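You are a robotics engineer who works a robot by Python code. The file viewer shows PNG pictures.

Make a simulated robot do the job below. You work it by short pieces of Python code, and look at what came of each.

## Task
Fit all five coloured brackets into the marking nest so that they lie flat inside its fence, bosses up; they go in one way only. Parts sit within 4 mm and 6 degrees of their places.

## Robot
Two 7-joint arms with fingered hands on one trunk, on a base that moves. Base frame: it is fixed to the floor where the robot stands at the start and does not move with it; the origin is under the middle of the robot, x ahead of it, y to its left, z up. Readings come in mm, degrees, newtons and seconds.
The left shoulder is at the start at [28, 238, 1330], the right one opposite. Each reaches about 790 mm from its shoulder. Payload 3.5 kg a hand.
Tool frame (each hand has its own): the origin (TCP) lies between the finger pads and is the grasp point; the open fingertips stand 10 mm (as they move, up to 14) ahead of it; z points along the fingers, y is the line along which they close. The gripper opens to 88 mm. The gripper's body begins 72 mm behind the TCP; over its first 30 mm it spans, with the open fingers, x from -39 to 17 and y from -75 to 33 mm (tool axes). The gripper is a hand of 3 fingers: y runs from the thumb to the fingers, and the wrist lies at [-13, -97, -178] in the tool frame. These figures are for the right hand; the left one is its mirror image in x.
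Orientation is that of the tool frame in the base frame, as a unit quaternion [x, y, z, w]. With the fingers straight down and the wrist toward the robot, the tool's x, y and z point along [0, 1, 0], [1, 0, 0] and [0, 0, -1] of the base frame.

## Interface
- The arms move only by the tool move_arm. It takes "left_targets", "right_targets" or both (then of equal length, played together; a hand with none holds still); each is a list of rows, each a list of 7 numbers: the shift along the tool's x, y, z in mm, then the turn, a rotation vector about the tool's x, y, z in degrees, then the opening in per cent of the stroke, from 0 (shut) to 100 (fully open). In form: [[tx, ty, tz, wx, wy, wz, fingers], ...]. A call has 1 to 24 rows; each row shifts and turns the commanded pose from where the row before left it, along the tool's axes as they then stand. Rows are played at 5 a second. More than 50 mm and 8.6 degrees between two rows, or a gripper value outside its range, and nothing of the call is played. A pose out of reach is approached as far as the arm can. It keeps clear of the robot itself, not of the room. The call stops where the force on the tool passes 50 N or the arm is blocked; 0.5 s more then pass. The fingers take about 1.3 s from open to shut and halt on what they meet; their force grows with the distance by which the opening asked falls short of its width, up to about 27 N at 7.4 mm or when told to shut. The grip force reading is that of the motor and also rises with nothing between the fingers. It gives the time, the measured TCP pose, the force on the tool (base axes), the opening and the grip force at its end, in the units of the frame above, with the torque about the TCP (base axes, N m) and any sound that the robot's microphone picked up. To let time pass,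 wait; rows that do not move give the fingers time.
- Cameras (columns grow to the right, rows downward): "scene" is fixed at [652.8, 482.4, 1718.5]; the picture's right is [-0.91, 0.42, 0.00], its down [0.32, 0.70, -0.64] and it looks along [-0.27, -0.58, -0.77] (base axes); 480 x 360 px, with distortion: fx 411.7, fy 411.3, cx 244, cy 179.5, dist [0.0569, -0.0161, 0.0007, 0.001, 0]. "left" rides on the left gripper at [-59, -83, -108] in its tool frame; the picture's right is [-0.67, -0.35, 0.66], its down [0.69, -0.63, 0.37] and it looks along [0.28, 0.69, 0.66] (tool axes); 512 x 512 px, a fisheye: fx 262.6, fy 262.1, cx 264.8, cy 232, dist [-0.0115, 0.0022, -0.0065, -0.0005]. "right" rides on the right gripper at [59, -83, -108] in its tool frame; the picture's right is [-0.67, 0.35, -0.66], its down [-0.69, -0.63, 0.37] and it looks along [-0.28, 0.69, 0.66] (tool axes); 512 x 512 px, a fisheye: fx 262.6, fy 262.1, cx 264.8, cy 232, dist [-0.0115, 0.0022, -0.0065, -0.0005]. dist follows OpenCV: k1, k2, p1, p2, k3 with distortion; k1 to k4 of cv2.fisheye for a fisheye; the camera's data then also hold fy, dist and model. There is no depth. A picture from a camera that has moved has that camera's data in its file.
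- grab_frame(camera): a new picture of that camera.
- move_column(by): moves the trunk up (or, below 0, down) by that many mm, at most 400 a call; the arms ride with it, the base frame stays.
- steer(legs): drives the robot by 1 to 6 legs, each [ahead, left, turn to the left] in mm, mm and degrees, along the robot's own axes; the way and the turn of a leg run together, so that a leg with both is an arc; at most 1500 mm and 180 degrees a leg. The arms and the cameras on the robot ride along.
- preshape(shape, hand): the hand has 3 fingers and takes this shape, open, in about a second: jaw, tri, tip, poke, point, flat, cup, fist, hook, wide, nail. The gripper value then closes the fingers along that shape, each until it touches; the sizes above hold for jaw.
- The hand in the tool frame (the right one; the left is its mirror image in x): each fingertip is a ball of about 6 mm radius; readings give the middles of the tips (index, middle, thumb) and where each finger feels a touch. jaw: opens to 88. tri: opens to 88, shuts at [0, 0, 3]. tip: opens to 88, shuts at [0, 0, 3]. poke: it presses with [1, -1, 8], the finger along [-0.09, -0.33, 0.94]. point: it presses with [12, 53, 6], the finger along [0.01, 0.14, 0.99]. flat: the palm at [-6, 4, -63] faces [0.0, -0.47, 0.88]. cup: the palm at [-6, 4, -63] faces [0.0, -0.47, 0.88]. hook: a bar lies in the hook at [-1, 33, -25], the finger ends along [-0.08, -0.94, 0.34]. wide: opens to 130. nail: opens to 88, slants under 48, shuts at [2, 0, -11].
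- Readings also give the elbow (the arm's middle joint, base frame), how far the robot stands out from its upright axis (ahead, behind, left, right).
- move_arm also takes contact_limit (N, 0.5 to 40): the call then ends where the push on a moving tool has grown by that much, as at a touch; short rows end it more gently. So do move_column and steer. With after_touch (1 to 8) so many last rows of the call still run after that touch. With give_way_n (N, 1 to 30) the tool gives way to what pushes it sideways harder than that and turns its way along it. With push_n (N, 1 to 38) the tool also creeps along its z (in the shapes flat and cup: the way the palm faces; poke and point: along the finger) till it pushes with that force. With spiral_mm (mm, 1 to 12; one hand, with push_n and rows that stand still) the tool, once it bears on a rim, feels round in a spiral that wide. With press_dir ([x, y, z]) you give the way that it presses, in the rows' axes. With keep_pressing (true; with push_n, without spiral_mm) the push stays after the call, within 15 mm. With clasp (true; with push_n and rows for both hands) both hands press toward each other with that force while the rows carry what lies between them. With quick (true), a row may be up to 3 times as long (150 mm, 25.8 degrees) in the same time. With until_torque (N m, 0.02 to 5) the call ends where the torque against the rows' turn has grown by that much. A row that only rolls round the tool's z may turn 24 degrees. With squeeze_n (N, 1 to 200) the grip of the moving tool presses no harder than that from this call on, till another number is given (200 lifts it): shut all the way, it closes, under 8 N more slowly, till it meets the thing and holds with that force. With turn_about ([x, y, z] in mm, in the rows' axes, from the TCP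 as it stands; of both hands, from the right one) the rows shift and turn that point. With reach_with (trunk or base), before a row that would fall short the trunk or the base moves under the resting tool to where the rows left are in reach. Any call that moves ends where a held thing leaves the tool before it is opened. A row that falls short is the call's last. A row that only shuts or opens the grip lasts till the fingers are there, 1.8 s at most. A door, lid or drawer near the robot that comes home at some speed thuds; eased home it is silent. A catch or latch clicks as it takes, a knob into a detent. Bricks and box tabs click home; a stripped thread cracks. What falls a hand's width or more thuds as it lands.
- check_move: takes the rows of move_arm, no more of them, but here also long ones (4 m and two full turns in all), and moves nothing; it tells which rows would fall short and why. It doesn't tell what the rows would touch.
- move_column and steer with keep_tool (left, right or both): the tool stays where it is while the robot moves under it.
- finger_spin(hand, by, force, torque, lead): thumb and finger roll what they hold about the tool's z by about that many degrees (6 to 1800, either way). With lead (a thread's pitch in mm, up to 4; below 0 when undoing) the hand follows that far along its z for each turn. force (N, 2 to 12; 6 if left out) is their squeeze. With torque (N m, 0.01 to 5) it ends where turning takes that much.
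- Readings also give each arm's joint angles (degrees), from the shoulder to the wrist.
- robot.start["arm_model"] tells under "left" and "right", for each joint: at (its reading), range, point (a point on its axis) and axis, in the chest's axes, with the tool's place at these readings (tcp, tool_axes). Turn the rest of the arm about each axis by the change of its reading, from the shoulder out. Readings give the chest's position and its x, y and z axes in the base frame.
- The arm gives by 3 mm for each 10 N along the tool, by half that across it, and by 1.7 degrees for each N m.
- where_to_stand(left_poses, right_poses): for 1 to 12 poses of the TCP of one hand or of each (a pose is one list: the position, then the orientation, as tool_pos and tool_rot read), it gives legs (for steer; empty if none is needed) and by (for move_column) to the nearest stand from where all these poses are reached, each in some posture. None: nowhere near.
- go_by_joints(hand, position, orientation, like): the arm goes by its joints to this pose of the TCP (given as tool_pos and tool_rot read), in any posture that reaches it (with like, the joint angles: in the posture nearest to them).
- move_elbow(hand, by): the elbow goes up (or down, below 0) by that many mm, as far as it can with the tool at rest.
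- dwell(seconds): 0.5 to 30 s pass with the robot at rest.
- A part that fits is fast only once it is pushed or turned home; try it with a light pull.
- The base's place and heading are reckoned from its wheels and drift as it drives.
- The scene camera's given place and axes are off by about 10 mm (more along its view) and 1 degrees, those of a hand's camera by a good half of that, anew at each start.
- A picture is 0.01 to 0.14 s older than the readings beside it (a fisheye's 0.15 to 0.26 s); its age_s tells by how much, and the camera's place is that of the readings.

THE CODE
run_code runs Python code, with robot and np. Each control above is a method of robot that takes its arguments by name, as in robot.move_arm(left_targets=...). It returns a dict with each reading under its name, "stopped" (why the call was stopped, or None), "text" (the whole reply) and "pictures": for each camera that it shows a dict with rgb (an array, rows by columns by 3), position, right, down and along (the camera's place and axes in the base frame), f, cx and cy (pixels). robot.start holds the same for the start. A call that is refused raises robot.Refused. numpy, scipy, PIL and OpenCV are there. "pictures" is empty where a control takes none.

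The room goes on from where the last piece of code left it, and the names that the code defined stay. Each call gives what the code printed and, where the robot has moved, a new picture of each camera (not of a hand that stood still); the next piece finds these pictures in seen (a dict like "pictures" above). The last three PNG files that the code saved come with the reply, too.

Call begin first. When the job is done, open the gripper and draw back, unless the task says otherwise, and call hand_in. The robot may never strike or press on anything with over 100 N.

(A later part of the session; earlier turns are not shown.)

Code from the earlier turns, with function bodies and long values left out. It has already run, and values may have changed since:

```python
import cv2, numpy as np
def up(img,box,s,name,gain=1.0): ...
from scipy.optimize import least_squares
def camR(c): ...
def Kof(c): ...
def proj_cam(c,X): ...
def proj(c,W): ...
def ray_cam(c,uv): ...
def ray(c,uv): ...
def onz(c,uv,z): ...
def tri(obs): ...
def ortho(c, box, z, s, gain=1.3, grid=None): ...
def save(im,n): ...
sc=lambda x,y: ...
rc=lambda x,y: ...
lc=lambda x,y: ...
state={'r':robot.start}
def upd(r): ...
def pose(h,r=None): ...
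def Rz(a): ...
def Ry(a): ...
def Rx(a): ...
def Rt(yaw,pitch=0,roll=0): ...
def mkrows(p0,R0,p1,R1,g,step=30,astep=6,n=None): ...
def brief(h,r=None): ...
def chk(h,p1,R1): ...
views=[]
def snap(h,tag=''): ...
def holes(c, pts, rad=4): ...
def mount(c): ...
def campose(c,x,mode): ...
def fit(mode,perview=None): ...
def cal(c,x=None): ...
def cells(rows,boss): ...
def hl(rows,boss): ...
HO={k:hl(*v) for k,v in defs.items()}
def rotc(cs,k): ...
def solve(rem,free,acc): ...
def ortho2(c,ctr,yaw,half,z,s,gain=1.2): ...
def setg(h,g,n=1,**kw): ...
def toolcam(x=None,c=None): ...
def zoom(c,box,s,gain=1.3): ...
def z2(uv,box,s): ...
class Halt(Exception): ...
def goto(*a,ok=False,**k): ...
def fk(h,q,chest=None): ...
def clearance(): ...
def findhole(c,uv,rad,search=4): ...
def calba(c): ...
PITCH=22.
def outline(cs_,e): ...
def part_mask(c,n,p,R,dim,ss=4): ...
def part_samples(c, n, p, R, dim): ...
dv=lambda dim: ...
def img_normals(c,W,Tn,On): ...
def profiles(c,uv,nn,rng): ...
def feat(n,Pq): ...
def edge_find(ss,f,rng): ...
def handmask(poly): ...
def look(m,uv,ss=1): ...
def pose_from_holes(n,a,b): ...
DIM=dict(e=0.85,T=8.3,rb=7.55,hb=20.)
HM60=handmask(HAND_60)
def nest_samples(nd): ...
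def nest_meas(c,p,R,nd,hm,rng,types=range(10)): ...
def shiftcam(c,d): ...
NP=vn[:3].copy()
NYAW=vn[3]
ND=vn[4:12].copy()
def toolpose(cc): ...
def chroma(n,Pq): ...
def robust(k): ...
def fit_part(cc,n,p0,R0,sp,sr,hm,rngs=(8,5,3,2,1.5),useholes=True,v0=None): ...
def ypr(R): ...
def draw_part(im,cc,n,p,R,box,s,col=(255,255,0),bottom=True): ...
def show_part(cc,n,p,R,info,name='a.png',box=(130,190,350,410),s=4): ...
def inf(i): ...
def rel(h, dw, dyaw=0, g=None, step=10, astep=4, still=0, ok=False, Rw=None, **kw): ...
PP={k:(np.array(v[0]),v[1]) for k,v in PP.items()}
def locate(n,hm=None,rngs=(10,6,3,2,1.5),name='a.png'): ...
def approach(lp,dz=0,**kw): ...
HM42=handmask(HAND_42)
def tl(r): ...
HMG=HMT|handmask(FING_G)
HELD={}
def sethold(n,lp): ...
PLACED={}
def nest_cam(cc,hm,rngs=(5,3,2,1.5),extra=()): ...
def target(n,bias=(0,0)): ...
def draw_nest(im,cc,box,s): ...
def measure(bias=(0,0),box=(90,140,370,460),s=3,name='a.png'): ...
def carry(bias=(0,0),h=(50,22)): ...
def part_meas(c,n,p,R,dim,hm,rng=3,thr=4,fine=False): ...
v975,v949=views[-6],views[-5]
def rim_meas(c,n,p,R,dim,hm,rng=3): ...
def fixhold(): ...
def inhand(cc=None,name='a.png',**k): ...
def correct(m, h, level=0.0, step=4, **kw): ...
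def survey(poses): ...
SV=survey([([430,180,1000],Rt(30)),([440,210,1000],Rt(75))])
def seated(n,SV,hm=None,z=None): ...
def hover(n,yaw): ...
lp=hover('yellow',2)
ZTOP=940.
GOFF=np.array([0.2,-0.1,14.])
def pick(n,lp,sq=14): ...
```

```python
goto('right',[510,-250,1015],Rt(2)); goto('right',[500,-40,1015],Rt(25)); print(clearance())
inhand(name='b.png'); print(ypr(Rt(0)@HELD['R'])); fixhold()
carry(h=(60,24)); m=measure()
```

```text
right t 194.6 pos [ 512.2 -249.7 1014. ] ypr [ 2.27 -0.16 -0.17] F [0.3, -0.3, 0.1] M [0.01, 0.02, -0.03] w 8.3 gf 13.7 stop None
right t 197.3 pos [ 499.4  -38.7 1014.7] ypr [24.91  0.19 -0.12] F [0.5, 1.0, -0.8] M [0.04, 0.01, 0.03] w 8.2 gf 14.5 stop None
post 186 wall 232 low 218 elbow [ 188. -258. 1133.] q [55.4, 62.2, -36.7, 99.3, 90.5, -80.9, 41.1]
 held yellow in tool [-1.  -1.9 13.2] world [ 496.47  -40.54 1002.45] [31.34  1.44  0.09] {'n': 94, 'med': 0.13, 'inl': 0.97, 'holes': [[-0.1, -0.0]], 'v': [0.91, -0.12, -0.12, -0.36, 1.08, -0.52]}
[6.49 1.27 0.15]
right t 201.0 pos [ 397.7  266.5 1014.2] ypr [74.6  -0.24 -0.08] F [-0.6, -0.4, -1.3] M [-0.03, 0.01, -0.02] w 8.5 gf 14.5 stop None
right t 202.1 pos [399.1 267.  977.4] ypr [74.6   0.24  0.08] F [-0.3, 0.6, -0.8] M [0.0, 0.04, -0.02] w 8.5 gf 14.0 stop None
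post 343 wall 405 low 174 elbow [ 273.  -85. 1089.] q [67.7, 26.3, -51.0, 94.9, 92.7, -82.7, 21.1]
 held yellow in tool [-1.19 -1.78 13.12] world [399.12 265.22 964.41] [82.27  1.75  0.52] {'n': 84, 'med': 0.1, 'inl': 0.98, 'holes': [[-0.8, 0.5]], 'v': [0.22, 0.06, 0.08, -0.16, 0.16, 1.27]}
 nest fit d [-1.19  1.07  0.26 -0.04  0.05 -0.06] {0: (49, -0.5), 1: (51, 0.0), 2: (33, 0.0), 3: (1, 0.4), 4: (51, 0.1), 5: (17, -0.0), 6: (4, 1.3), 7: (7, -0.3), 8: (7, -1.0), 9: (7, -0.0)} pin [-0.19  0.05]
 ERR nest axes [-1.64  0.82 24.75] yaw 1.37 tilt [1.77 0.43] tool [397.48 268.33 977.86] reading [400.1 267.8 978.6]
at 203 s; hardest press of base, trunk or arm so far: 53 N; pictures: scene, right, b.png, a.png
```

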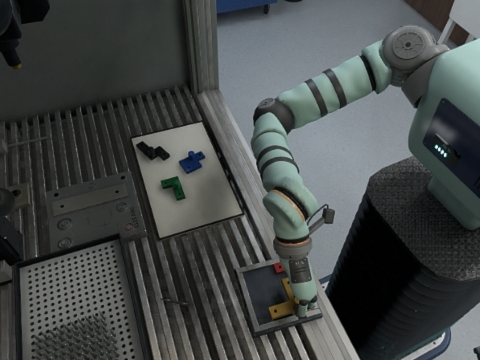

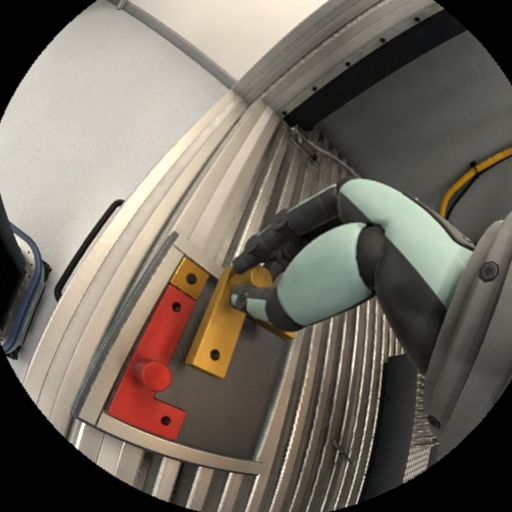

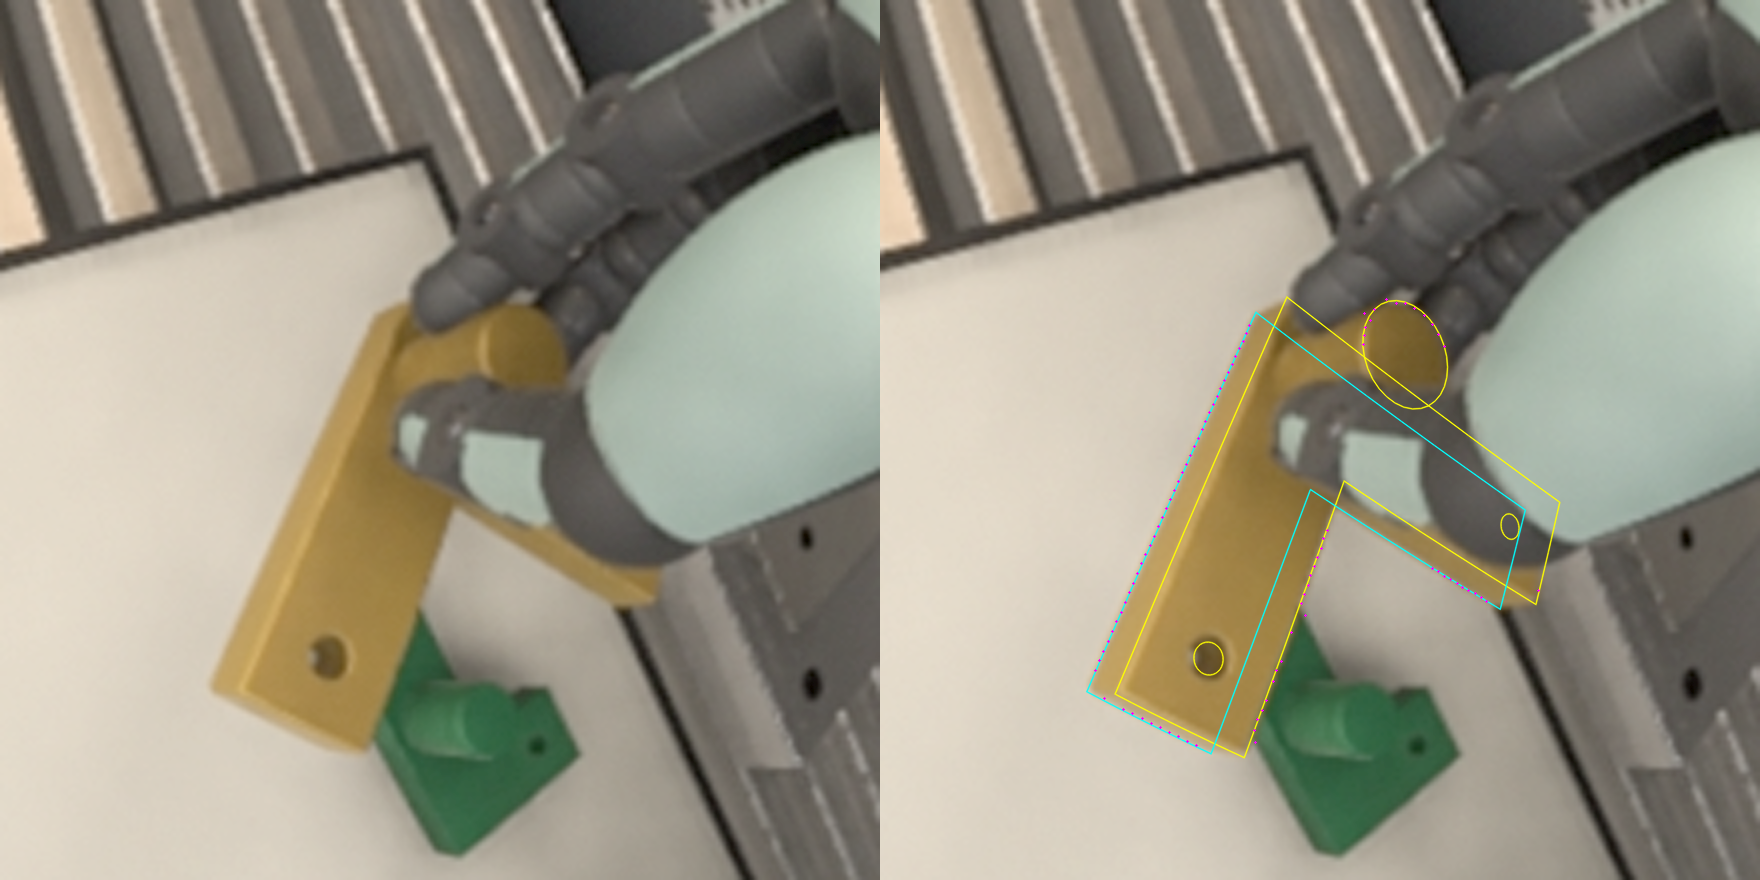

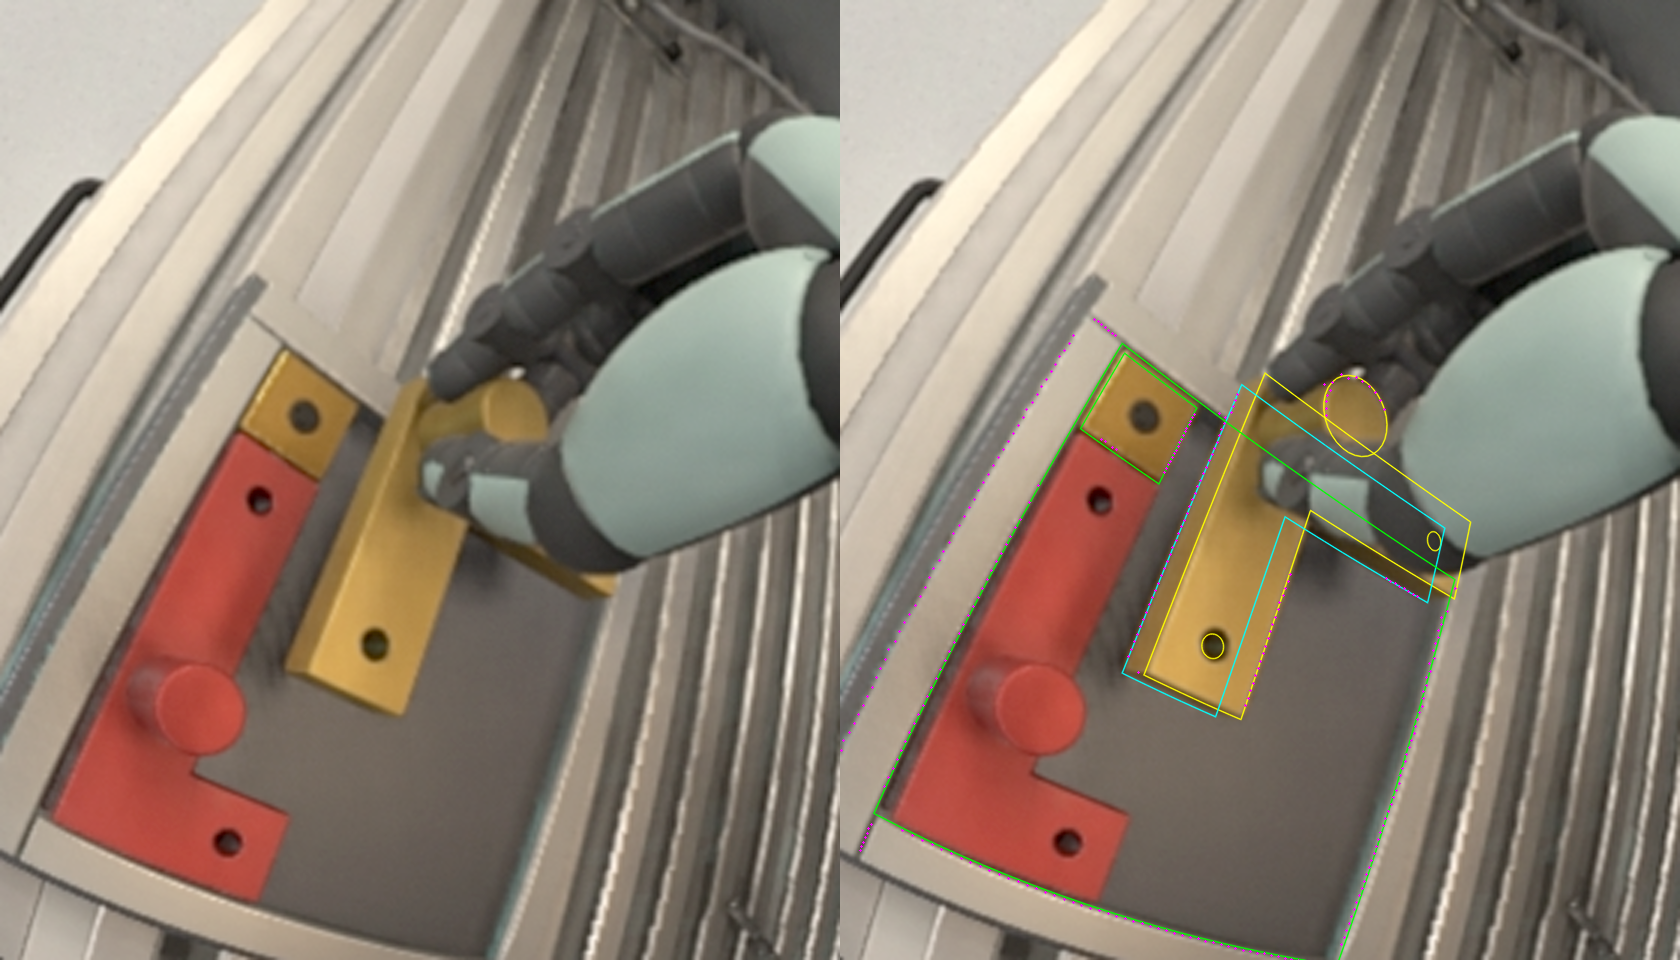

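```python
FLAG={'nobottom':False}
_pm=part_meas
def part_meas(*a,**k):
    B,uv,nn=_pm(*a,**k)
    if FLAG['nobottom'] and len(B):
        kk=B[:,2]>-1; return B[kk],uv[kk],nn[kk]
    return B,uv,nn
def nest_cam(cc,hm,rngs=(5,3,2,1.5),extra=(),marks=True):
    m=hm.copy()
    for n,p,R in extra: m|=cv2.dilate(part_mask(cc,n,p,R,DIM,1),np.ones((3,3),np.uint8))>0
    d=np.zeros(6); R=Rz(NYAW); B=nest_samples(ND)[0]@R.T+NP; K=R@np.array([ND[6],ND[7],ND[5]])+NP
    for rng in rngs:
        c2=shiftcam(cc,d); m2=m.copy(); hs=[]
        for n,(p,Rp) in PLACED.items():
            m2|=cv2.erode(part_mask(c2,n,p,Rp,DIM,1),np.ones((3,3),np.uint8))>0
            if marks and rng<=3 and n in SURE:
                for h in HO[n]:
                    W=Rp@np.r_[np.array(h)*PITCH,0]+p; u=proj(c2,W)[0]; dd=c2['position']-W
                    if look(m,u+6*np.array([[1,0],[-1,0],[0,1],[0,-1],[0,0]])).any(): continue
                    if any(np.linalg.norm((W+dd/dd[2]*zz-pp)[:2])<11.5 for pp,_ in PLACED.values() for zz in (4,8,12,16,20)): continue
                    hs.append((W,findhole(c2,u,int(np.clip(round(262*2.6/np.linalg.norm(dd)+2.2),4,7)),3)))
        ok,uv,nn,ty,kh=nest_meas(c2,NP,R,ND,m2,rng)
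        w=np.array([.4,1,1,.7,.8,1,1,.5,.3,.3])[ty]
        def res(d):
            c2=shiftcam(cc,d); e=((proj(c2,B)-uv)*nn).sum(1)*w; o=[e[ok]]
            if kh is not None: o+=[proj(c2,K)[0]-kh]*3
            for W,u in hs: o+=[proj(c2,W)[0]-u]*4
            return np.r_[np.concatenate(o),d/np.array([2,2,1.,.15,.15,.2])*.8]
        so=least_squares(res,d,loss=robust(6),f_scale=max(.4,rng/5)); d=so.x
    c2=shiftcam(cc,d); e=((proj(c2,B)-uv)*nn).sum(1)
    print(' nest d',d,{t:round(float(np.median(e[ok&(ty==t)])),1) for t in range(7) if (ok&(ty==t)).sum()>4},'pin',None if kh is None else (proj(c2,K)[0]-kh).round(1),'holes',[(proj(c2,W)[0]-u).round(1).tolist() for W,u in hs])
    return c2,uv[ok]
SURE={'red'}
def align(bias,h,tol=.45,tolyaw=.4,level=.0,nmax=5,m=None):
    m=m or measure(bias)
    for it in range(nmax):
        if np.abs(m['e'][:2]).max()<tol and abs(m['ey'])<tolyaw and abs(m['e'][2]-h)<1.2: break
        correct(m,h,level=level if it==0 else 0,contact_limit=3); m=measure(bias)
    return m
def lower(m,bias,steps=(6,3)):
    FLAG['nobottom']=True
    try:
        for h in steps:
            r=correct(m,h,step=1,contact_limit=2.5,ok=True); m=measure(bias)
            if r['stopped']: return m
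        r=correct(m,-3,step=.7,contact_limit=2.5,ok=True); m=measure(bias)
    finally: FLAG['nobottom']=False
    return m
b=(1.5,-1.3)
m=align(b,11,tol=.6,level=.7); m=lower(m,b); tl(state['r'])
```

```text
held yellow in tool [-1.18 -1.78 13.12] world [399.04 265.22 964.43] [82.28  1.75  0.5 ] {'n': 84, 'med': 0.1, 'inl': 0.95, 'holes': [[-0.9, 0.5]], 'v': [0.21, 0.06, 0.08, -0.16, 0.15, 1.29]}
 nest d [-0.42  1.16 -0.64 -0.04  0.04 -0.05] {0: -0.3, 1: 0.1, 2: -0.0, 4: 0.1, 5: 0.0, 6: 1.1} pin [-0.1  0.2] holes [[0.1, 0.0], [0.1, 0.5]]
 ERR nest axes [-2.5   2.32 23.85] yaw 1.38 tilt [1.76 0.42] tool [398.15 268.42 976.96] reading [400.1 267.7 978.6]
 correct [  2.04  -2.94 -12.82] -1.3808511474295528
 held yellow in tool [-1.11 -1.8  13.14] world [401.57 262.74 951.74] [80.2   0.7   0.24] {'n': 86, 'med': 0.09, 'inl': 0.98, 'holes': [[-0.9, 0.7]], 'v': [0.14, 0.06, 0.07, -0.12, 0.22, 0.57]}
 nest d [-1.69  1.39 -0.74 -0.05  0.03  0.04] {0: -0.1, 1: 0.0, 2: 0.1, 4: 0.1, 5: 0.0} pin [-0.1  0.4] holes [[-0.1, -0.0], [0.1, 0.5]]
 ERR nest axes [-0.95  0.24 10.99] yaw -0.76 tilt [0.71 0.23] tool [399.37 265.91 964.15] reading [401.  265.3 964.9]
 correct [ 0.88 -0.4   0.01] 0.7621921677480259
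 held yellow in tool [-1.12 -1.8  13.14] world [401.19 261.9  950.43] [80.7   0.16  0.18] {'n': 87, 'med': 0.08, 'inl': 0.98, 'holes': [[-0.8, 0.7]], 'v': [0.15, 0.06, 0.06, -0.12, 0.22, 0.59]}
 nest d [-0.65  2.45 -0.12 -0.04  0.04 -0.04] {0: -0.5, 1: 0.1, 2: 0.1, 4: 0.1, 5: 0.0} pin [-0.3  0.2] holes [[0.0, 0.1], [0.1, 0.7]]
 ERR nest axes [-0.28  0.6  10.36] yaw -0.21 tilt [0.18 0.11] tool [400.02 266.04 963.53] reading [401.7 265.4 963.3]
 correct [ 0.18 -0.63 -4.36] 0.20655061840062672
 held yellow in tool [-1.2  -1.8  13.14] world [401.17 262.96 946.38] [80.75  0.16  0.23] {'n': 39, 'med': 0.08, 'inl': 0.9, 'holes': [[-0.8, 0.8]], 'v': [0.23, 0.04, 0.06, -0.06, 0.21, 0.58]}
 nest d [-0.81  0.96 -0.53 -0.09  0.08 -0.04] {0: -0.7, 1: 0.1, 2: 0.1, 4: 0.1, 5: 0.0, 6: 1.1} pin [-0.2  0.3] holes [[-0.1, 0.0], [0.1, 0.6]]
 ERR nest axes [-0.24  0.06  5.93] yaw -0.21 tilt [0.19 0.12] tool [399.9  265.54 959.1 ] reading [400.7 264.  959.9]
 correct [ 0.22 -0.1  -2.93] 0.20816831213520004
 held yellow in tool [-1.17 -1.78 13.14] world [401.43 264.18 942.8 ] [81.28  0.06  0.24] {'n': 37, 'med': 0.08, 'inl': 0.92, 'holes': [[-0.8, 0.8]], 'v': [0.2, 0.07, 0.06, -0.08, 0.19, 0.59]}
 nest d [-0.31 -0.2  -0.02 -0.12  0.07 -0.07] {0: -0.7, 1: 0.1, 2: 0.1, 4: 0.1, 5: 0.0} pin [-0.3  0.3] holes [[0.0, 0.1], [0.0, 0.6]]
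 ERR nest axes [0.54 0.18 2.84] yaw 0.33 tilt [0.13 0.11] tool [400.7  265.48 956.01] reading [402.5 263.7 956.6]
 correct [-0.55 -0.09 -5.84] -0.32669284264662224
right t 210.8 pos [403.5 263.3 955.4] ypr [74.13 -1.26  0.06] F [0.2, -0.4, -1.1] M [0.03, -0.01, 0.0] w 7.7 gf 14.2 stop stopped in row 7 (right hand): the force on the tool changed by as much as was asked; the commanded pose now lies on the row's line, as far along as the tool got
 held yellow in tool [-1.34 -1.76 13.06] world [402.33 262.09 942.08] [82.49  0.36  0.12] {'n': 37, 'med': 0.13, 'inl': 0.95, 'holes': [[-0.6, 0.9]], 'v': [0.37, 0.04, 0.14, -0.21, 0.06, 1.86]}
 nest d [-0.89  1.43 -0.56 -0.09  0.09 -0.07] {0: -0.7, 1: 0.1, 2: 0.1, 4: 0.1} pin [-0.3  0.4] holes [[-0.2, 0.1], [0.0, 0.7]]
 ERR nest axes [ 0.91 -0.14  1.62] yaw 1.56 tilt [ 0.4  -0.01] tool [400.86 265.17 954.71] reading [403.3 263.3 955.4]
['right_mean force: [0.01, 0.05, -0.36]', 'right_gripper_width: 7.7', 'right_finger_force: 13.7', 'right_fingertips: [[7.8, 5.5, 3.1], [-8.2, 10.3, 2.7], [-1.2, -10.5, 1.1]]', 'right_touch: [[3.4, 4.3, 3.0], [-6.1, 7.0, 3.0], [-0.9, -7.4, 2.2]]']
at 211 s; hardest press of base, trunk or arm so far: 53 N; pictures: scene, right, a.png
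```

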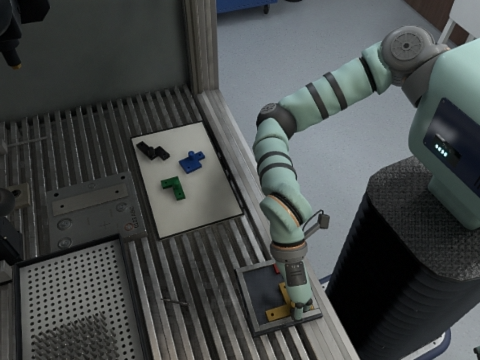

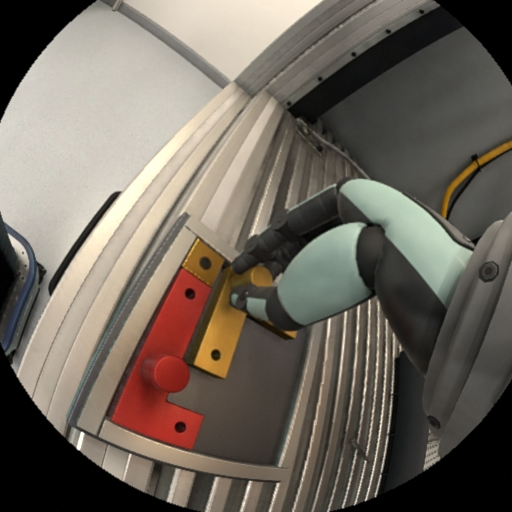

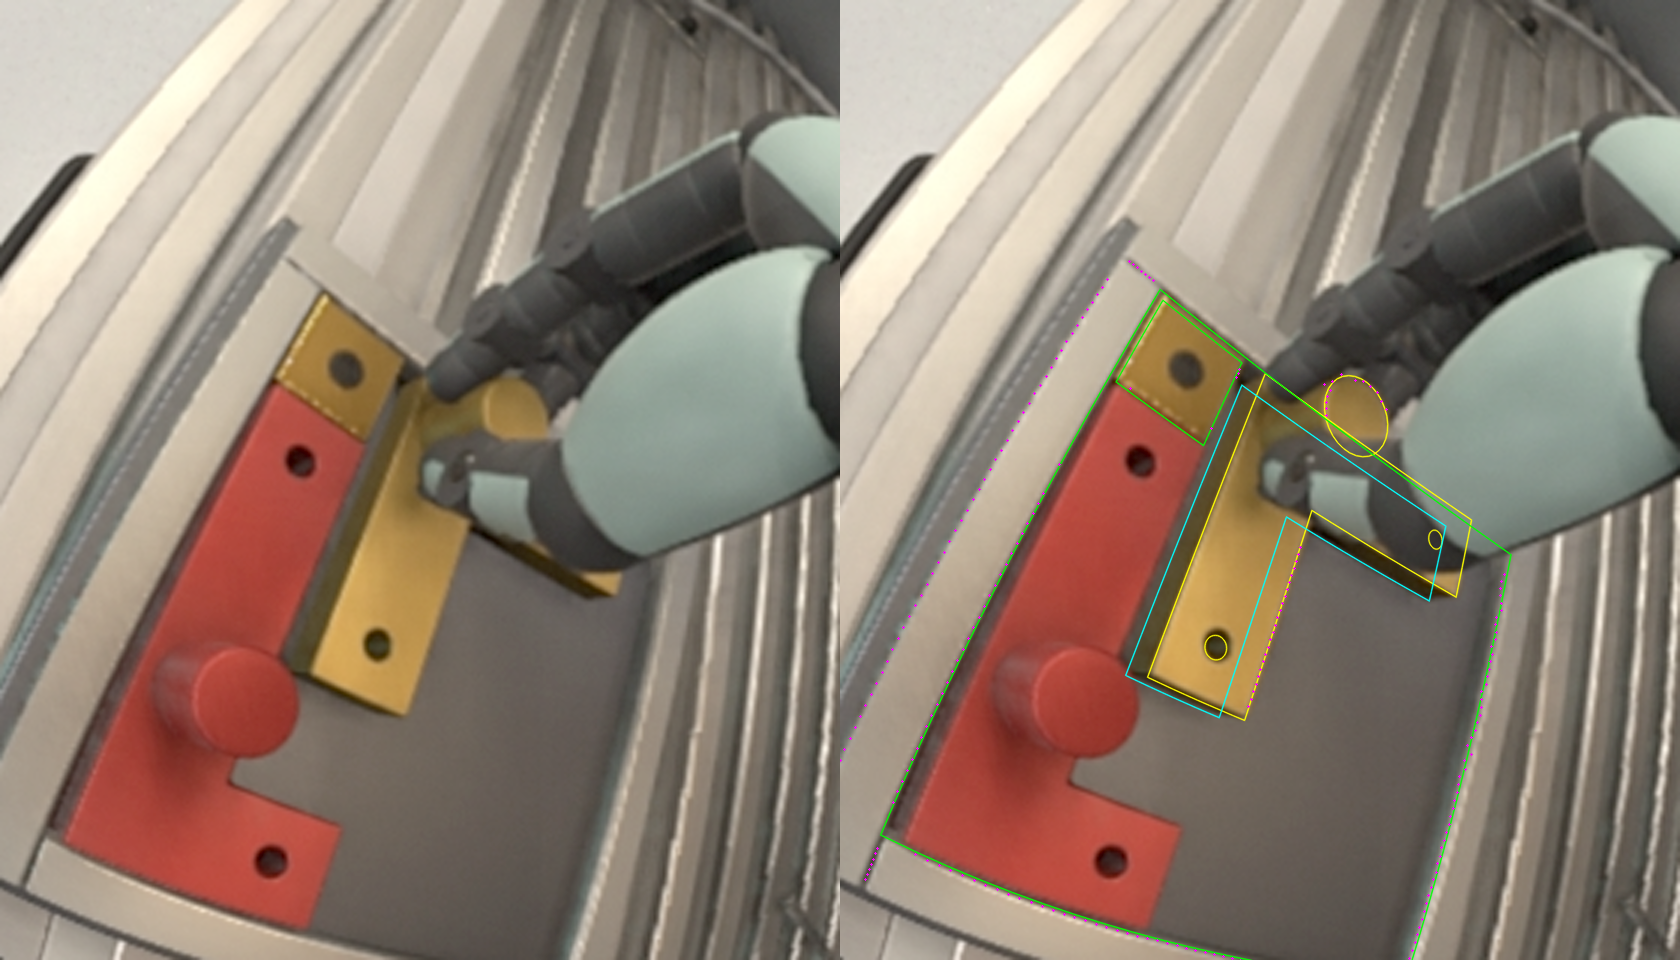

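```python
def snug(bias,h=1.3,nmax=4,tol=.4,tolyaw=.4):
    FLAG['nobottom']=True
    try:
        m=measure(bias)
        for it in range(nmax):
            if np.abs(m['e'][:2]).max()<tol and abs(m['ey'])<tolyaw: break
            r=correct(m,h,step=.8,contact_limit=3,ok=True); m=measure(bias); print('  F',state['r']['right_mean force'])
        r=rel('right',[0,0,-4],step=.5,contact_limit=3,ok=True); m=measure(bias)
    finally: FLAG['nobottom']=False
    return m
m=snug((-.3,.3)); tl(state['r'])
```

```text
held yellow in tool [-1.36 -1.76 13.06] world [402.33 262.1  942.08] [82.49  0.36  0.14] {'n': 37, 'med': 0.12, 'inl': 0.95, 'holes': [[-0.6, 0.9]], 'v': [0.39, 0.04, 0.15, -0.21, 0.07, 1.85]}
 nest d [-0.86  1.47 -0.51 -0.08  0.08 -0.06] {0: -0.7, 1: 0.1, 2: 0.1, 4: 0.1} pin [-0.4  0.5] holes [[-0.2, 0.1], [0.0, 0.7]]
 ERR nest axes [ 2.7  -1.67  1.67] yaw 1.56 tilt [0.38 0.02] tool [400.84 265.24 954.76] reading [403.3 263.3 955.4]
 correct [-2.35  2.1  -0.37] -1.5573999920937922
 held yellow in tool [-1.47 -1.79 13.04] world [400.68 264.39 941.78] [81.32  0.45  0.16] {'n': 36, 'med': 0.24, 'inl': 0.94, 'holes': [[-0.5, 0.7]], 'v': [0.49, -0.04, 0.16, -0.23, 0.09, 2.52]}
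 nest d [-1.48  1.16 -0.4  -0.08  0.05 -0.04] {0: -0.7, 1: 0.1, 2: 0.1, 4: 0.1} pin [-0.2  0.4] holes [[-0.1, 0.1], [0.2, 0.7]]
 ERR nest axes [ 0.07 -0.12  1.42] yaw 0.39 tilt [0.5  0.09] tool [398.47 267.3  954.49] reading [400.  266.2 955. ]
  F [0.52, -1.06, 0.91]
right t 215.1 pos [400.4 266.2 955. ] ypr [72.28 -0.92  0.03] F [-0.4, -0.5, 0.2] M [-0.01, -0.01, 0.02] w 7.7 gf 14.0 stop stopped in row 5 (right hand): the force on the tool changed by as much as was asked; the commanded pose now lies on the row's line, as far along as the tool got
 held yellow in tool [-1.47 -1.76 13.03] world [401.09 264.62 941.61] [81.58  0.49  0.12] {'n': 37, 'med': 0.26, 'inl': 0.95, 'holes': [[-0.3, 0.6]], 'v': [0.49, -0.01, 0.17, -0.28, 0.06, 2.77]}
 nest d [-1.44  1.   -0.23 -0.07  0.07 -0.07] {0: -0.6, 1: 0.1, 2: 0.1, 4: 0.1} pin [-0.2  0.3] holes [[-0.1, 0.0], [0.1, 0.6]]
 ERR nest axes [0.57 0.05 1.47] yaw 0.66 tilt [0.53 0.  ] tool [398.98 267.36 954.53] reading [400.4 266.3 954.8]
['right_mean force: [-0.08, -0.9, 0.41]', 'right_gripper_width: 8.6', 'right_finger_force: 14.4', 'right_fingertips: [[7.8, 5.5, 3.1], [-8.6, 9.8, 2.0], [0.1, -11.0, 2.2]]', 'right_touch: [[4.3, 3.9, 2.6], [-6.0, 7.0, 2.8], [-0.3, -8.0, 2.1]]']
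at 216 s; hardest press of base, trunk or arm so far: 53 N; pictures: scene, a.png
```

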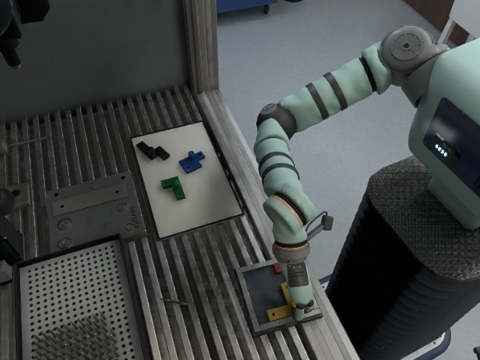

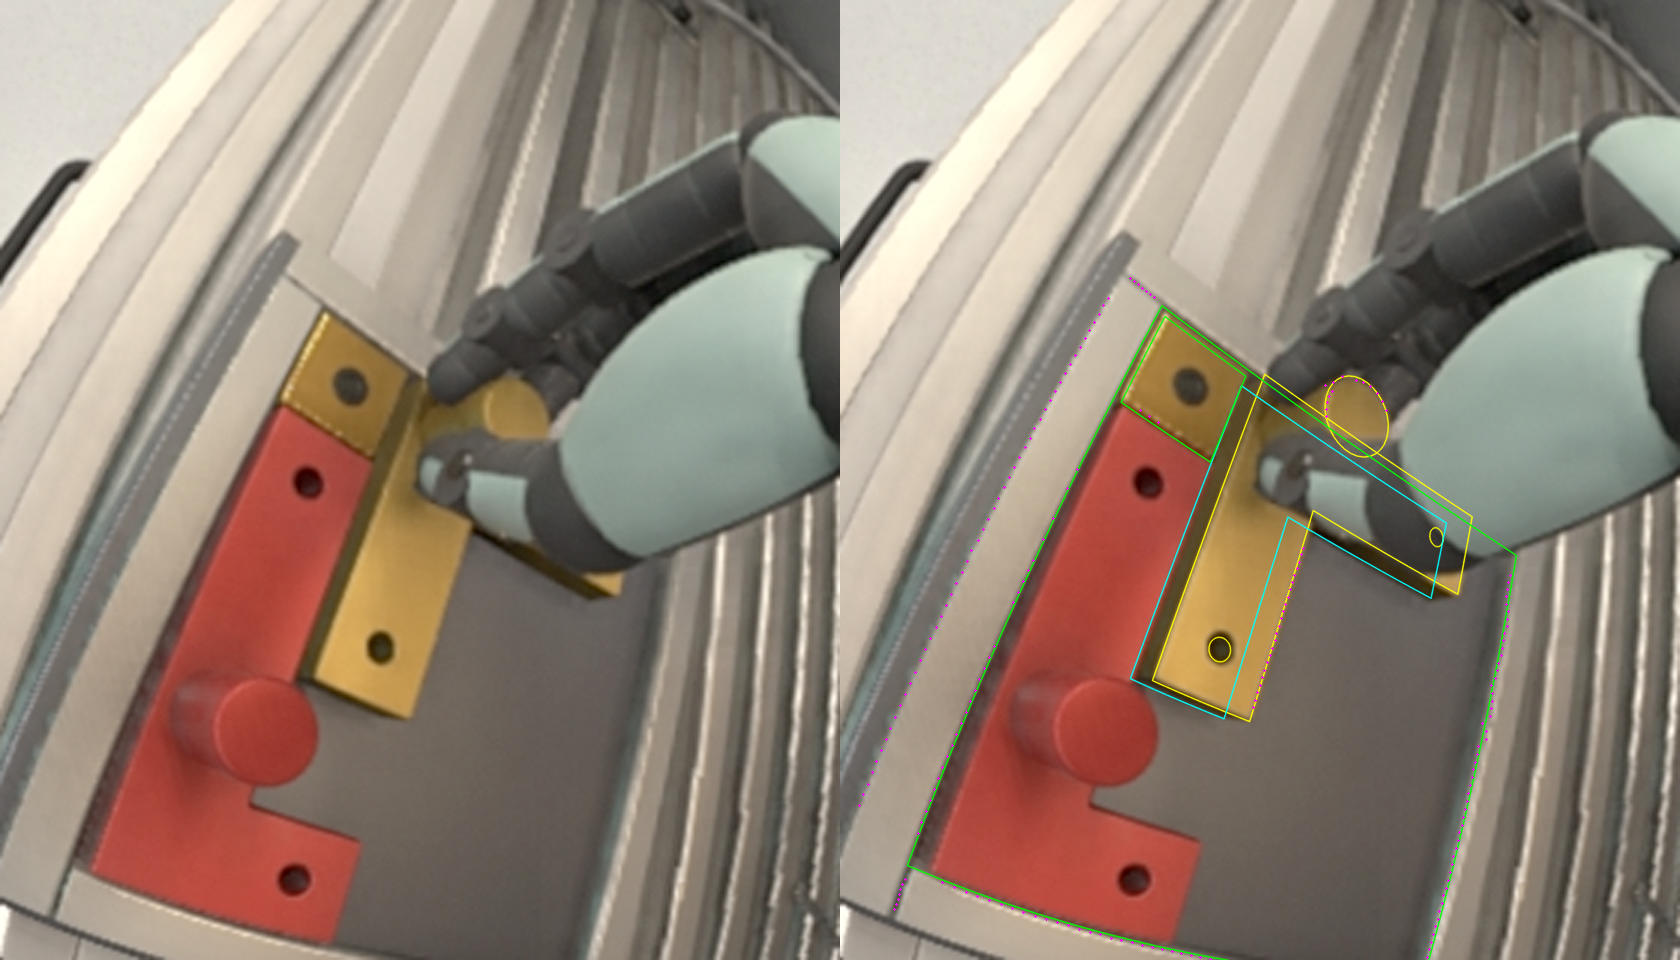

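```python
def release(m,g=30,poses=None):
    n=HELD['n']; PLACED[n]=(np.r_[m['p'][:2],ZTOP],Rz(ypr(m['R'])[0]))
    setg('right',g); tl(state['r'])
    rel('right',[0,0,32],step=6,contact_limit=4); setg('right',60); HELD.clear()
    SV=survey(poses or [([450,235,1000],Rt(75)),([465,200,1000],Rt(25))])
    for k in PLACED: seated(k,SV)
    for k in PLACED: seated(k,SV,z=ZTOP)
    SURE.add(n)
    save(np.hstack([ortho2(c,NP,NYAW,72,ZTOP,5.5,1.2) for c in SV]),'a.png'); return SV
SV=release(m)
```

```text
['right_mean force: [0.11, -0.25, 0.52]', 'right_gripper_width: 26.9', 'right_finger_force: 0.0', 'right_fingertips: [[7.1, 19.3, 3.6], [-8.2, 18.4, 2.8], [0.1, -20.1, 2.0]]']
 nest d [-1.14  0.56 -0.6  -0.   -0.04  0.03] {0: 0.2, 1: -0.1, 2: 0.0, 3: -0.1, 4: 0.1, 5: -0.0} pin [0.  0.1] holes [[0.2, -0.2], [0.0, 0.0]]
 nest d [0.39 0.46 0.41 0.01 0.1  0.03] {0: -0.6, 1: -0.0, 2: -0.0, 3: 0.4, 4: 0.0, 5: -0.2, 6: 0.3} pin [ 0.  -0.6] holes [[0.1, -0.4], [-0.0, -0.4]]
red offset [ 0.25 -0.59] top z 940.07 yaw 0.85 holes 4 res 0.19
yellow offset [1.46 0.59] top z 940.63 yaw -0.04 holes 4 res 0.11
red offset [ 0.25 -0.59] top z 940.0 yaw 0.85 holes 4 res 0.18
yellow offset [1.58 0.77] top z 940.02 yaw -0.04 holes 4 res 0.25
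at 224 s; hardest press of base, trunk or arm so far: 53 N; pictures: scene, right, a.png
```

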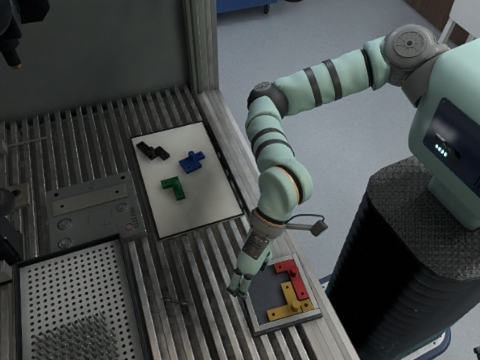

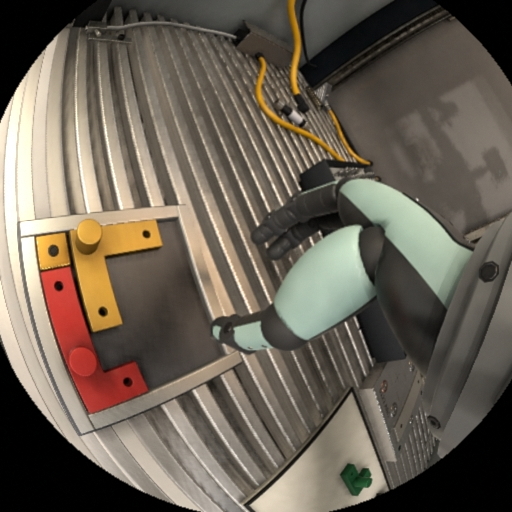

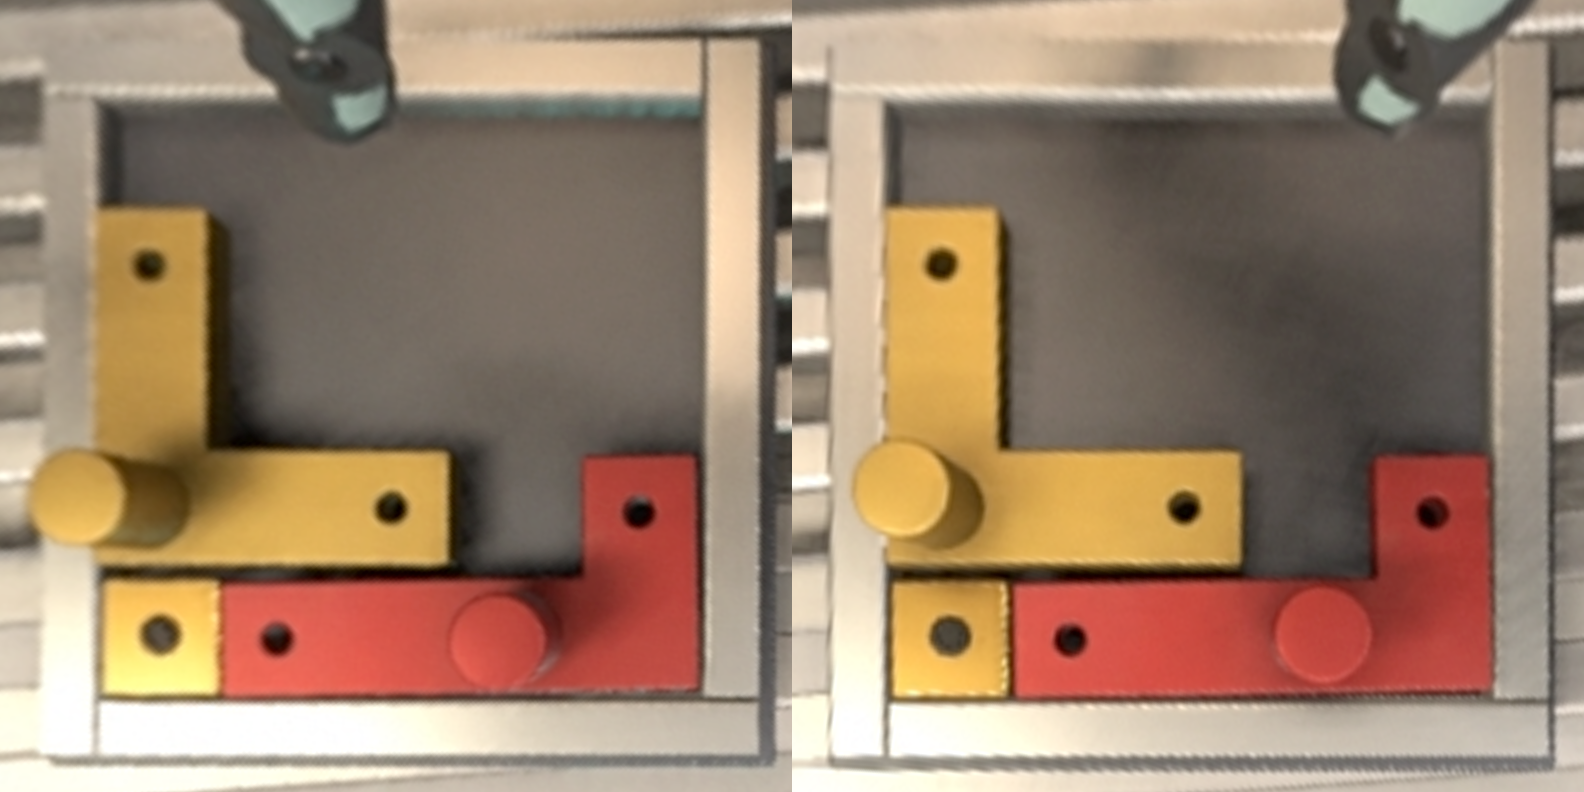

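```python
def NW(x,y,z): return NP*[1,1,0]+Rz(NYAW)@np.array([x,y,z],float)
def ntool():
    cc=cal(snap('right','tool')); c2,_=nest_cam(cc,HMG); tp,tR=toolpose(c2); e=Rz(NYAW).T@(tp-NP*[1,1,0]); print(' tool in nest',e); return e,c2
goto('right',NW(8,10,975),Rt(36),g=6,step=15); tl(state['r'])
e,c2=ntool()
rel('right',Rz(NYAW)@(np.array([8,10,950])-e),step=5,contact_limit=3); e,c2=ntool()
rel('right',Rz(NYAW)@(np.array([8,10,944.5])-e),step=1.5,contact_limit=2.5); e,c2=ntool()
save(zoom(c2,(90,140,370,460),3,1.3),'b.png')
r=rel('right',Rz(NYAW)@np.array([-14,0,0]),step=.7,contact_limit=2,ok=True); e,c2=ntool(); tl(state['r'])
save(zoom(c2,(90,140,370,460),3,1.3),'a.png')
```

```text
right t 225.2 pos [423.4 227.6 973.6] ypr [35.64  0.25 -0.26] F [-0.1, -0.8, 0.0] M [0.01, -0.01, 0.01] w 9.7 gf 3.4 stop None
['right_gripper_width: 9.7', 'right_finger_force: 3.4', 'right_fingertips: [[7.1, 7.2, 3.4], [-7.3, 8.6, 2.7], [-0.3, -10.2, 1.7]]']
 nest d [-0.14  0.94 -0.44  0.04  0.01 -0.03] {0: -0.9, 1: 0.1, 2: 0.1, 4: 0.2, 5: 0.2, 6: 0.9} pin [ 0.1 -0.2] holes [[-0.0, -0.1], [0.2, -0.1], [-0.1, -0.0], [0.3, 0.0]]
 tool in nest [  6.53  11.47 973.69]
 nest d [-0.42  0.45  0.06  0.02  0.03  0.02] {0: -1.2, 1: 0.1, 2: 0.1, 4: 0.2, 6: 0.9} pin [ 0.2 -0.2] holes [[-0.0, -0.1], [0.5, -0.0], [0.2, 0.0]]
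 tool in nest [  7.09   9.52 950.01]
 nest d [-0.23  0.74 -0.35  0.07  0.01 -0.05] {0: -1.4, 1: 0.2, 2: 0.1, 4: 0.2, 6: 0.8} pin [ 0.1 -0.2] holes [[0.1, -0.1], [0.5, 0.0], [0.5, 0.1]]
 tool in nest [  8.1    9.76 944.56]
right t 233.1 pos [417.4 228.3 946. ] ypr [35.64  0.25 -0.26] F [2.5, -1.0, -1.2] M [0.01, 0.0, 0.01] w 3.4 gf 0.1 stop stopped in row 15 (right hand): the force on the tool changed by as much as was asked; the commanded pose now lies on the row's line, as far along as the tool got
 nest d [ 0.08 -0.24 -0.46  0.03 -0.02 -0.07] {1: 0.0, 2: 0.2, 4: 0.1, 6: 0.7} pin [ 0.1 -0.4] holes [[2.1, -1.4], [1.2, -0.1]]
 tool in nest [ -0.07  10.46 944.17]
['right_mean force: [2.68, -0.63, -0.44]', 'right_gripper_width: 5.8', 'right_finger_force: 0.1', 'right_fingertips: [[7.6, 8.2, 2.9], [-7.7, 8.0, 3.4], [-0.1, -9.5, 1.9]]', 'right_touch: [-, -, [1.3, -16.7, 5.0]]']
at 234 s; hardest press of base, trunk or arm so far: 53 N; pictures: scene, right, b.png, a.png
```

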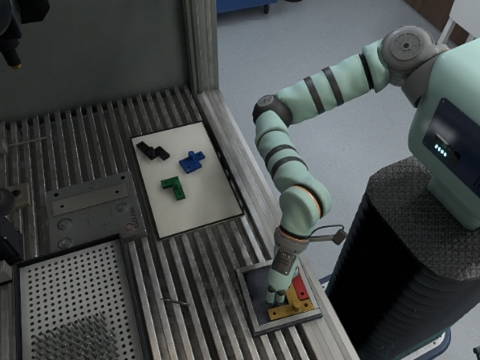

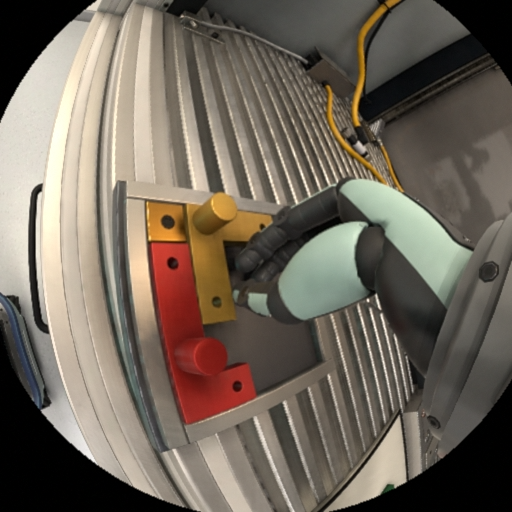

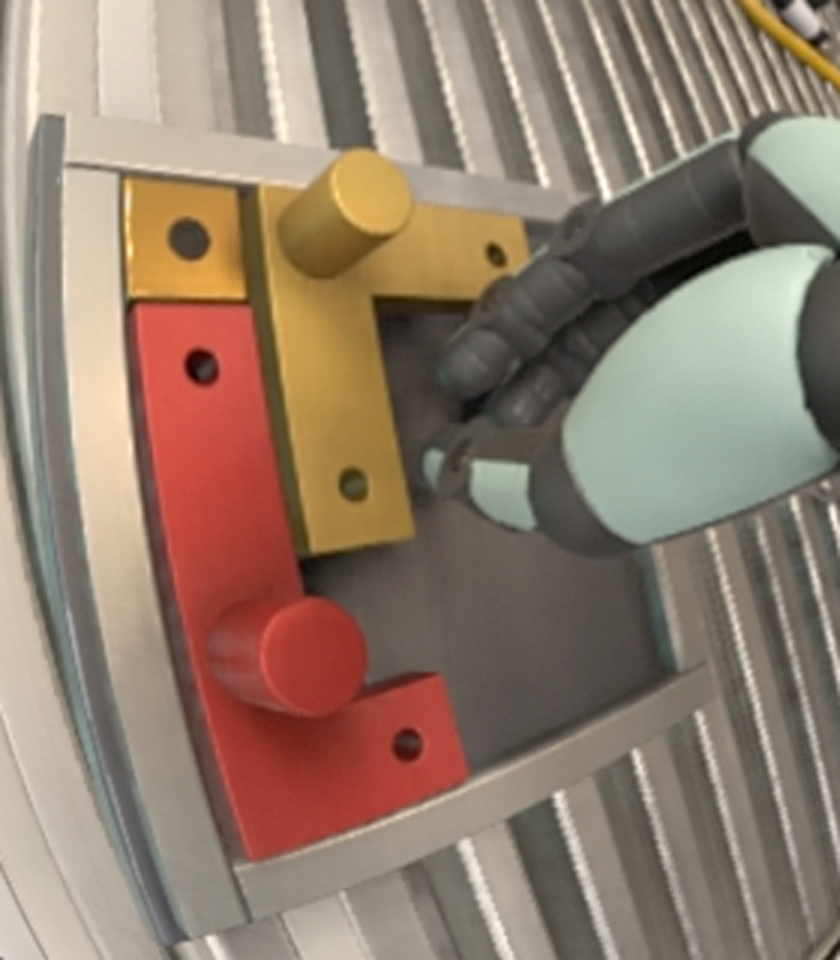

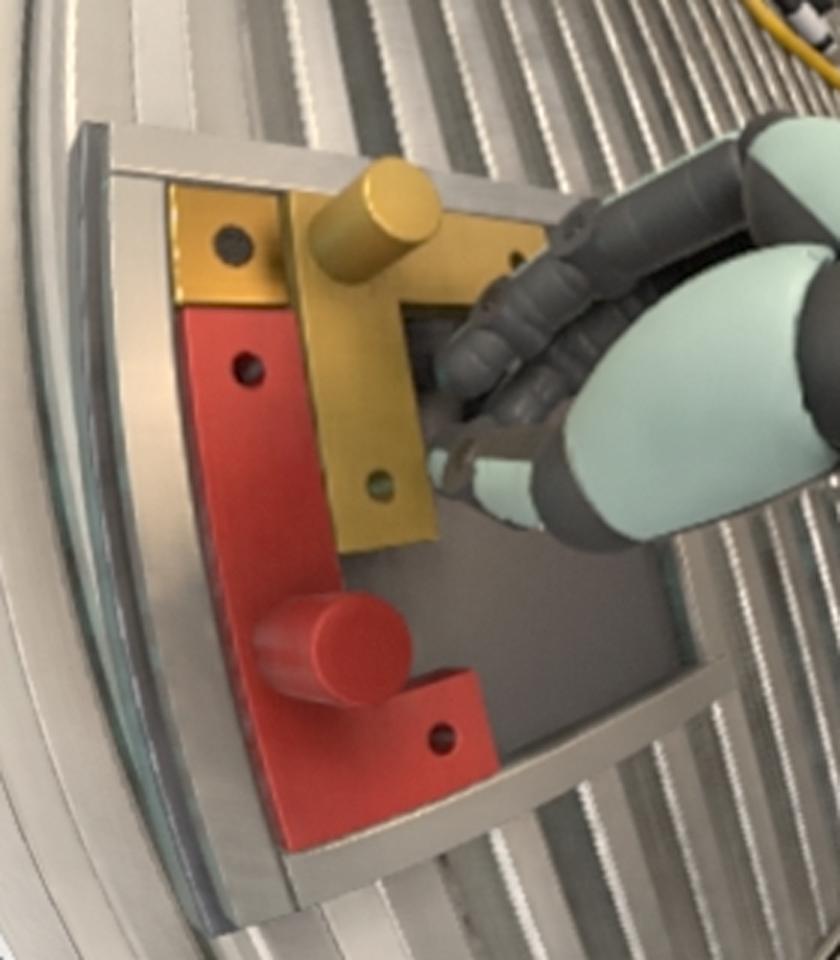

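```python
SURE.clear()
PLACED['yellow']=(target('yellow',(-1.2,.8))[0],PLACED['yellow'][1]); PLACED['red']=(target('red',(-.5,-.5))[0],Rz(target('red')[1]))
rel('right',Rz(NYAW)@np.array([3,0,0]),step=1.5)
r=rel('right',Rz(NYAW)@np.array([0,13,0]),step=.7,contact_limit=2,ok=True); e,c2=ntool(); tl(state['r'])
rel('right',Rz(NYAW)@np.array([4,-5,0]),step=2); rel('right',[0,0,40],step=8,contact_limit=4); setg('right',60)
def resurvey(poses=None):
    old=set(SURE); SURE.clear()
    SV=survey(poses or [([465,200,1000],Rt(25)),([450,235,1000],Rt(75))])
    for k in PLACED: seated(k,SV)
    for k in PLACED: seated(k,SV,z=ZTOP); SURE.add(k)
    save(np.hstack([ortho2(c,NP,NYAW,72,ZTOP,5.5,1.2) for c in SV]),'a.png'); return SV
SV=resurvey()
# check the model's inset against the known part heights in the stored close views
ky=[v for v in views if v['tag']=='yellow'][:3]
for e_,T_ in ((.85,8.3),(.65,8.0),(.5,8.0)):
    DIM.update(e=e_,T=T_); o=[]
    for v,hm,n,z in ((v975,HM60,'red',934.2),(v949,HM42,'red',934.2),(v975,HM60,'blue',934.2),(v949,HM42,'blue',934.2),(v975,HM60,'green',934.2),(ky[0],HM60,'yellow',928),(ky[1],HM42,'yellow',928),(ky[0],HM60,'black',934.2)):
        p,R,i=fit_part(cal(v),n,np.r_[PP[n][0][:2],z],Rz(PP[n][1]),[6,6,3],[.2,.2,4],hm); o.append((n[:2],round(p[2]-z,1),i['med']))
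    print(e_,T_,[(a,float(b),c) for a,b,c in o])
```

```text
right t 237.7 pos [421.9 234.8 945.2] ypr [35.64  0.25 -0.26] F [-1.1, -2.7, 0.0] M [0.0, -0.02, 0.02] w 6.1 gf 0.0 stop stopped in row 15 (right hand): the force on the tool changed by as much as was asked; the commanded pose now lies on the row's line, as far along as the tool got
 nest d [-0.71  0.2  -0.88  0.05 -0.06 -0.01] {0: -0.6, 1: 0.1, 4: 0.0, 6: 0.1} pin [ 0.3 -1.4] holes []
 tool in nest [  3.11  17.25 944.27]
['right_mean force: [-0.7, -2.44, -0.19]', 'right_gripper_width: 6.6', 'right_finger_force: 0.1', 'right_fingertips: [[6.4, 7.6, 2.6], [-7.7, 8.0, 3.4], [-0.2, -8.3, 1.7]]', 'right_touch: [[12.5, 12.9, 4.6], -, -]']
 nest d [ 0.05 -0.02  0.    0.06  0.02 -0.04] {0: -0.4, 1: 0.0, 2: 0.1, 3: 0.3, 4: 0.1, 6: 0.3} pin [-0.1 -0.6] holes []
 nest d [-1.4   0.71  0.58  0.05 -0.02  0.01] {0: 0.1, 1: -0.0, 2: 0.1, 3: -0.1, 4: 0.1} pin [ 0.  -0.1] holes []
red offset [-0.66 -0.57] top z 940.17 yaw -0.13 holes 4 res 0.16
yellow offset [-0.58  0.58] top z 940.43 yaw 0.07 holes 4 res 0.2
red offset [-0.65 -0.55] top z 940.01 yaw -0.13 holes 4 res 0.16
yellow offset [-0.5  0.7] top z 940.02 yaw 0.07 holes 4 res 0.25
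0.85 8.3 [('re', 1.5, 0.12), ('re', 1.4, 0.12), ('bl', 1.8, 0.11), ('bl', -1.7, 0.1), ('gr', 2.6, 0.23), ('ye', 1.1, 0.18), ('ye', 0.6, 0.13), ('bl', 0.1, 0.08)]
0.65 8.0 [('re', 0.8, 0.08), ('re', 0.8, 0.07), ('bl', 0.6, 0.09), ('bl', -2.7, 0.09), ('gr', 2.1, 0.22), ('ye', 0.5, 0.14), ('ye', 0.1, 0.13), ('bl', -0.6, 0.06)]
0.5 8.0 [('re', -0.2, 0.07), ('re', 0.1, 0.05), ('bl', -0.2, 0.07), ('bl', -3.6, 0.09), ('gr', 1.6, 0.19), ('ye', 0.0, 0.14), ('ye', -0.5, 0.12), ('bl', -1.3, 0.11)]
at 247 s; hardest press of base, trunk or arm so far: 53 N; pictures: scene, right, a.png
```

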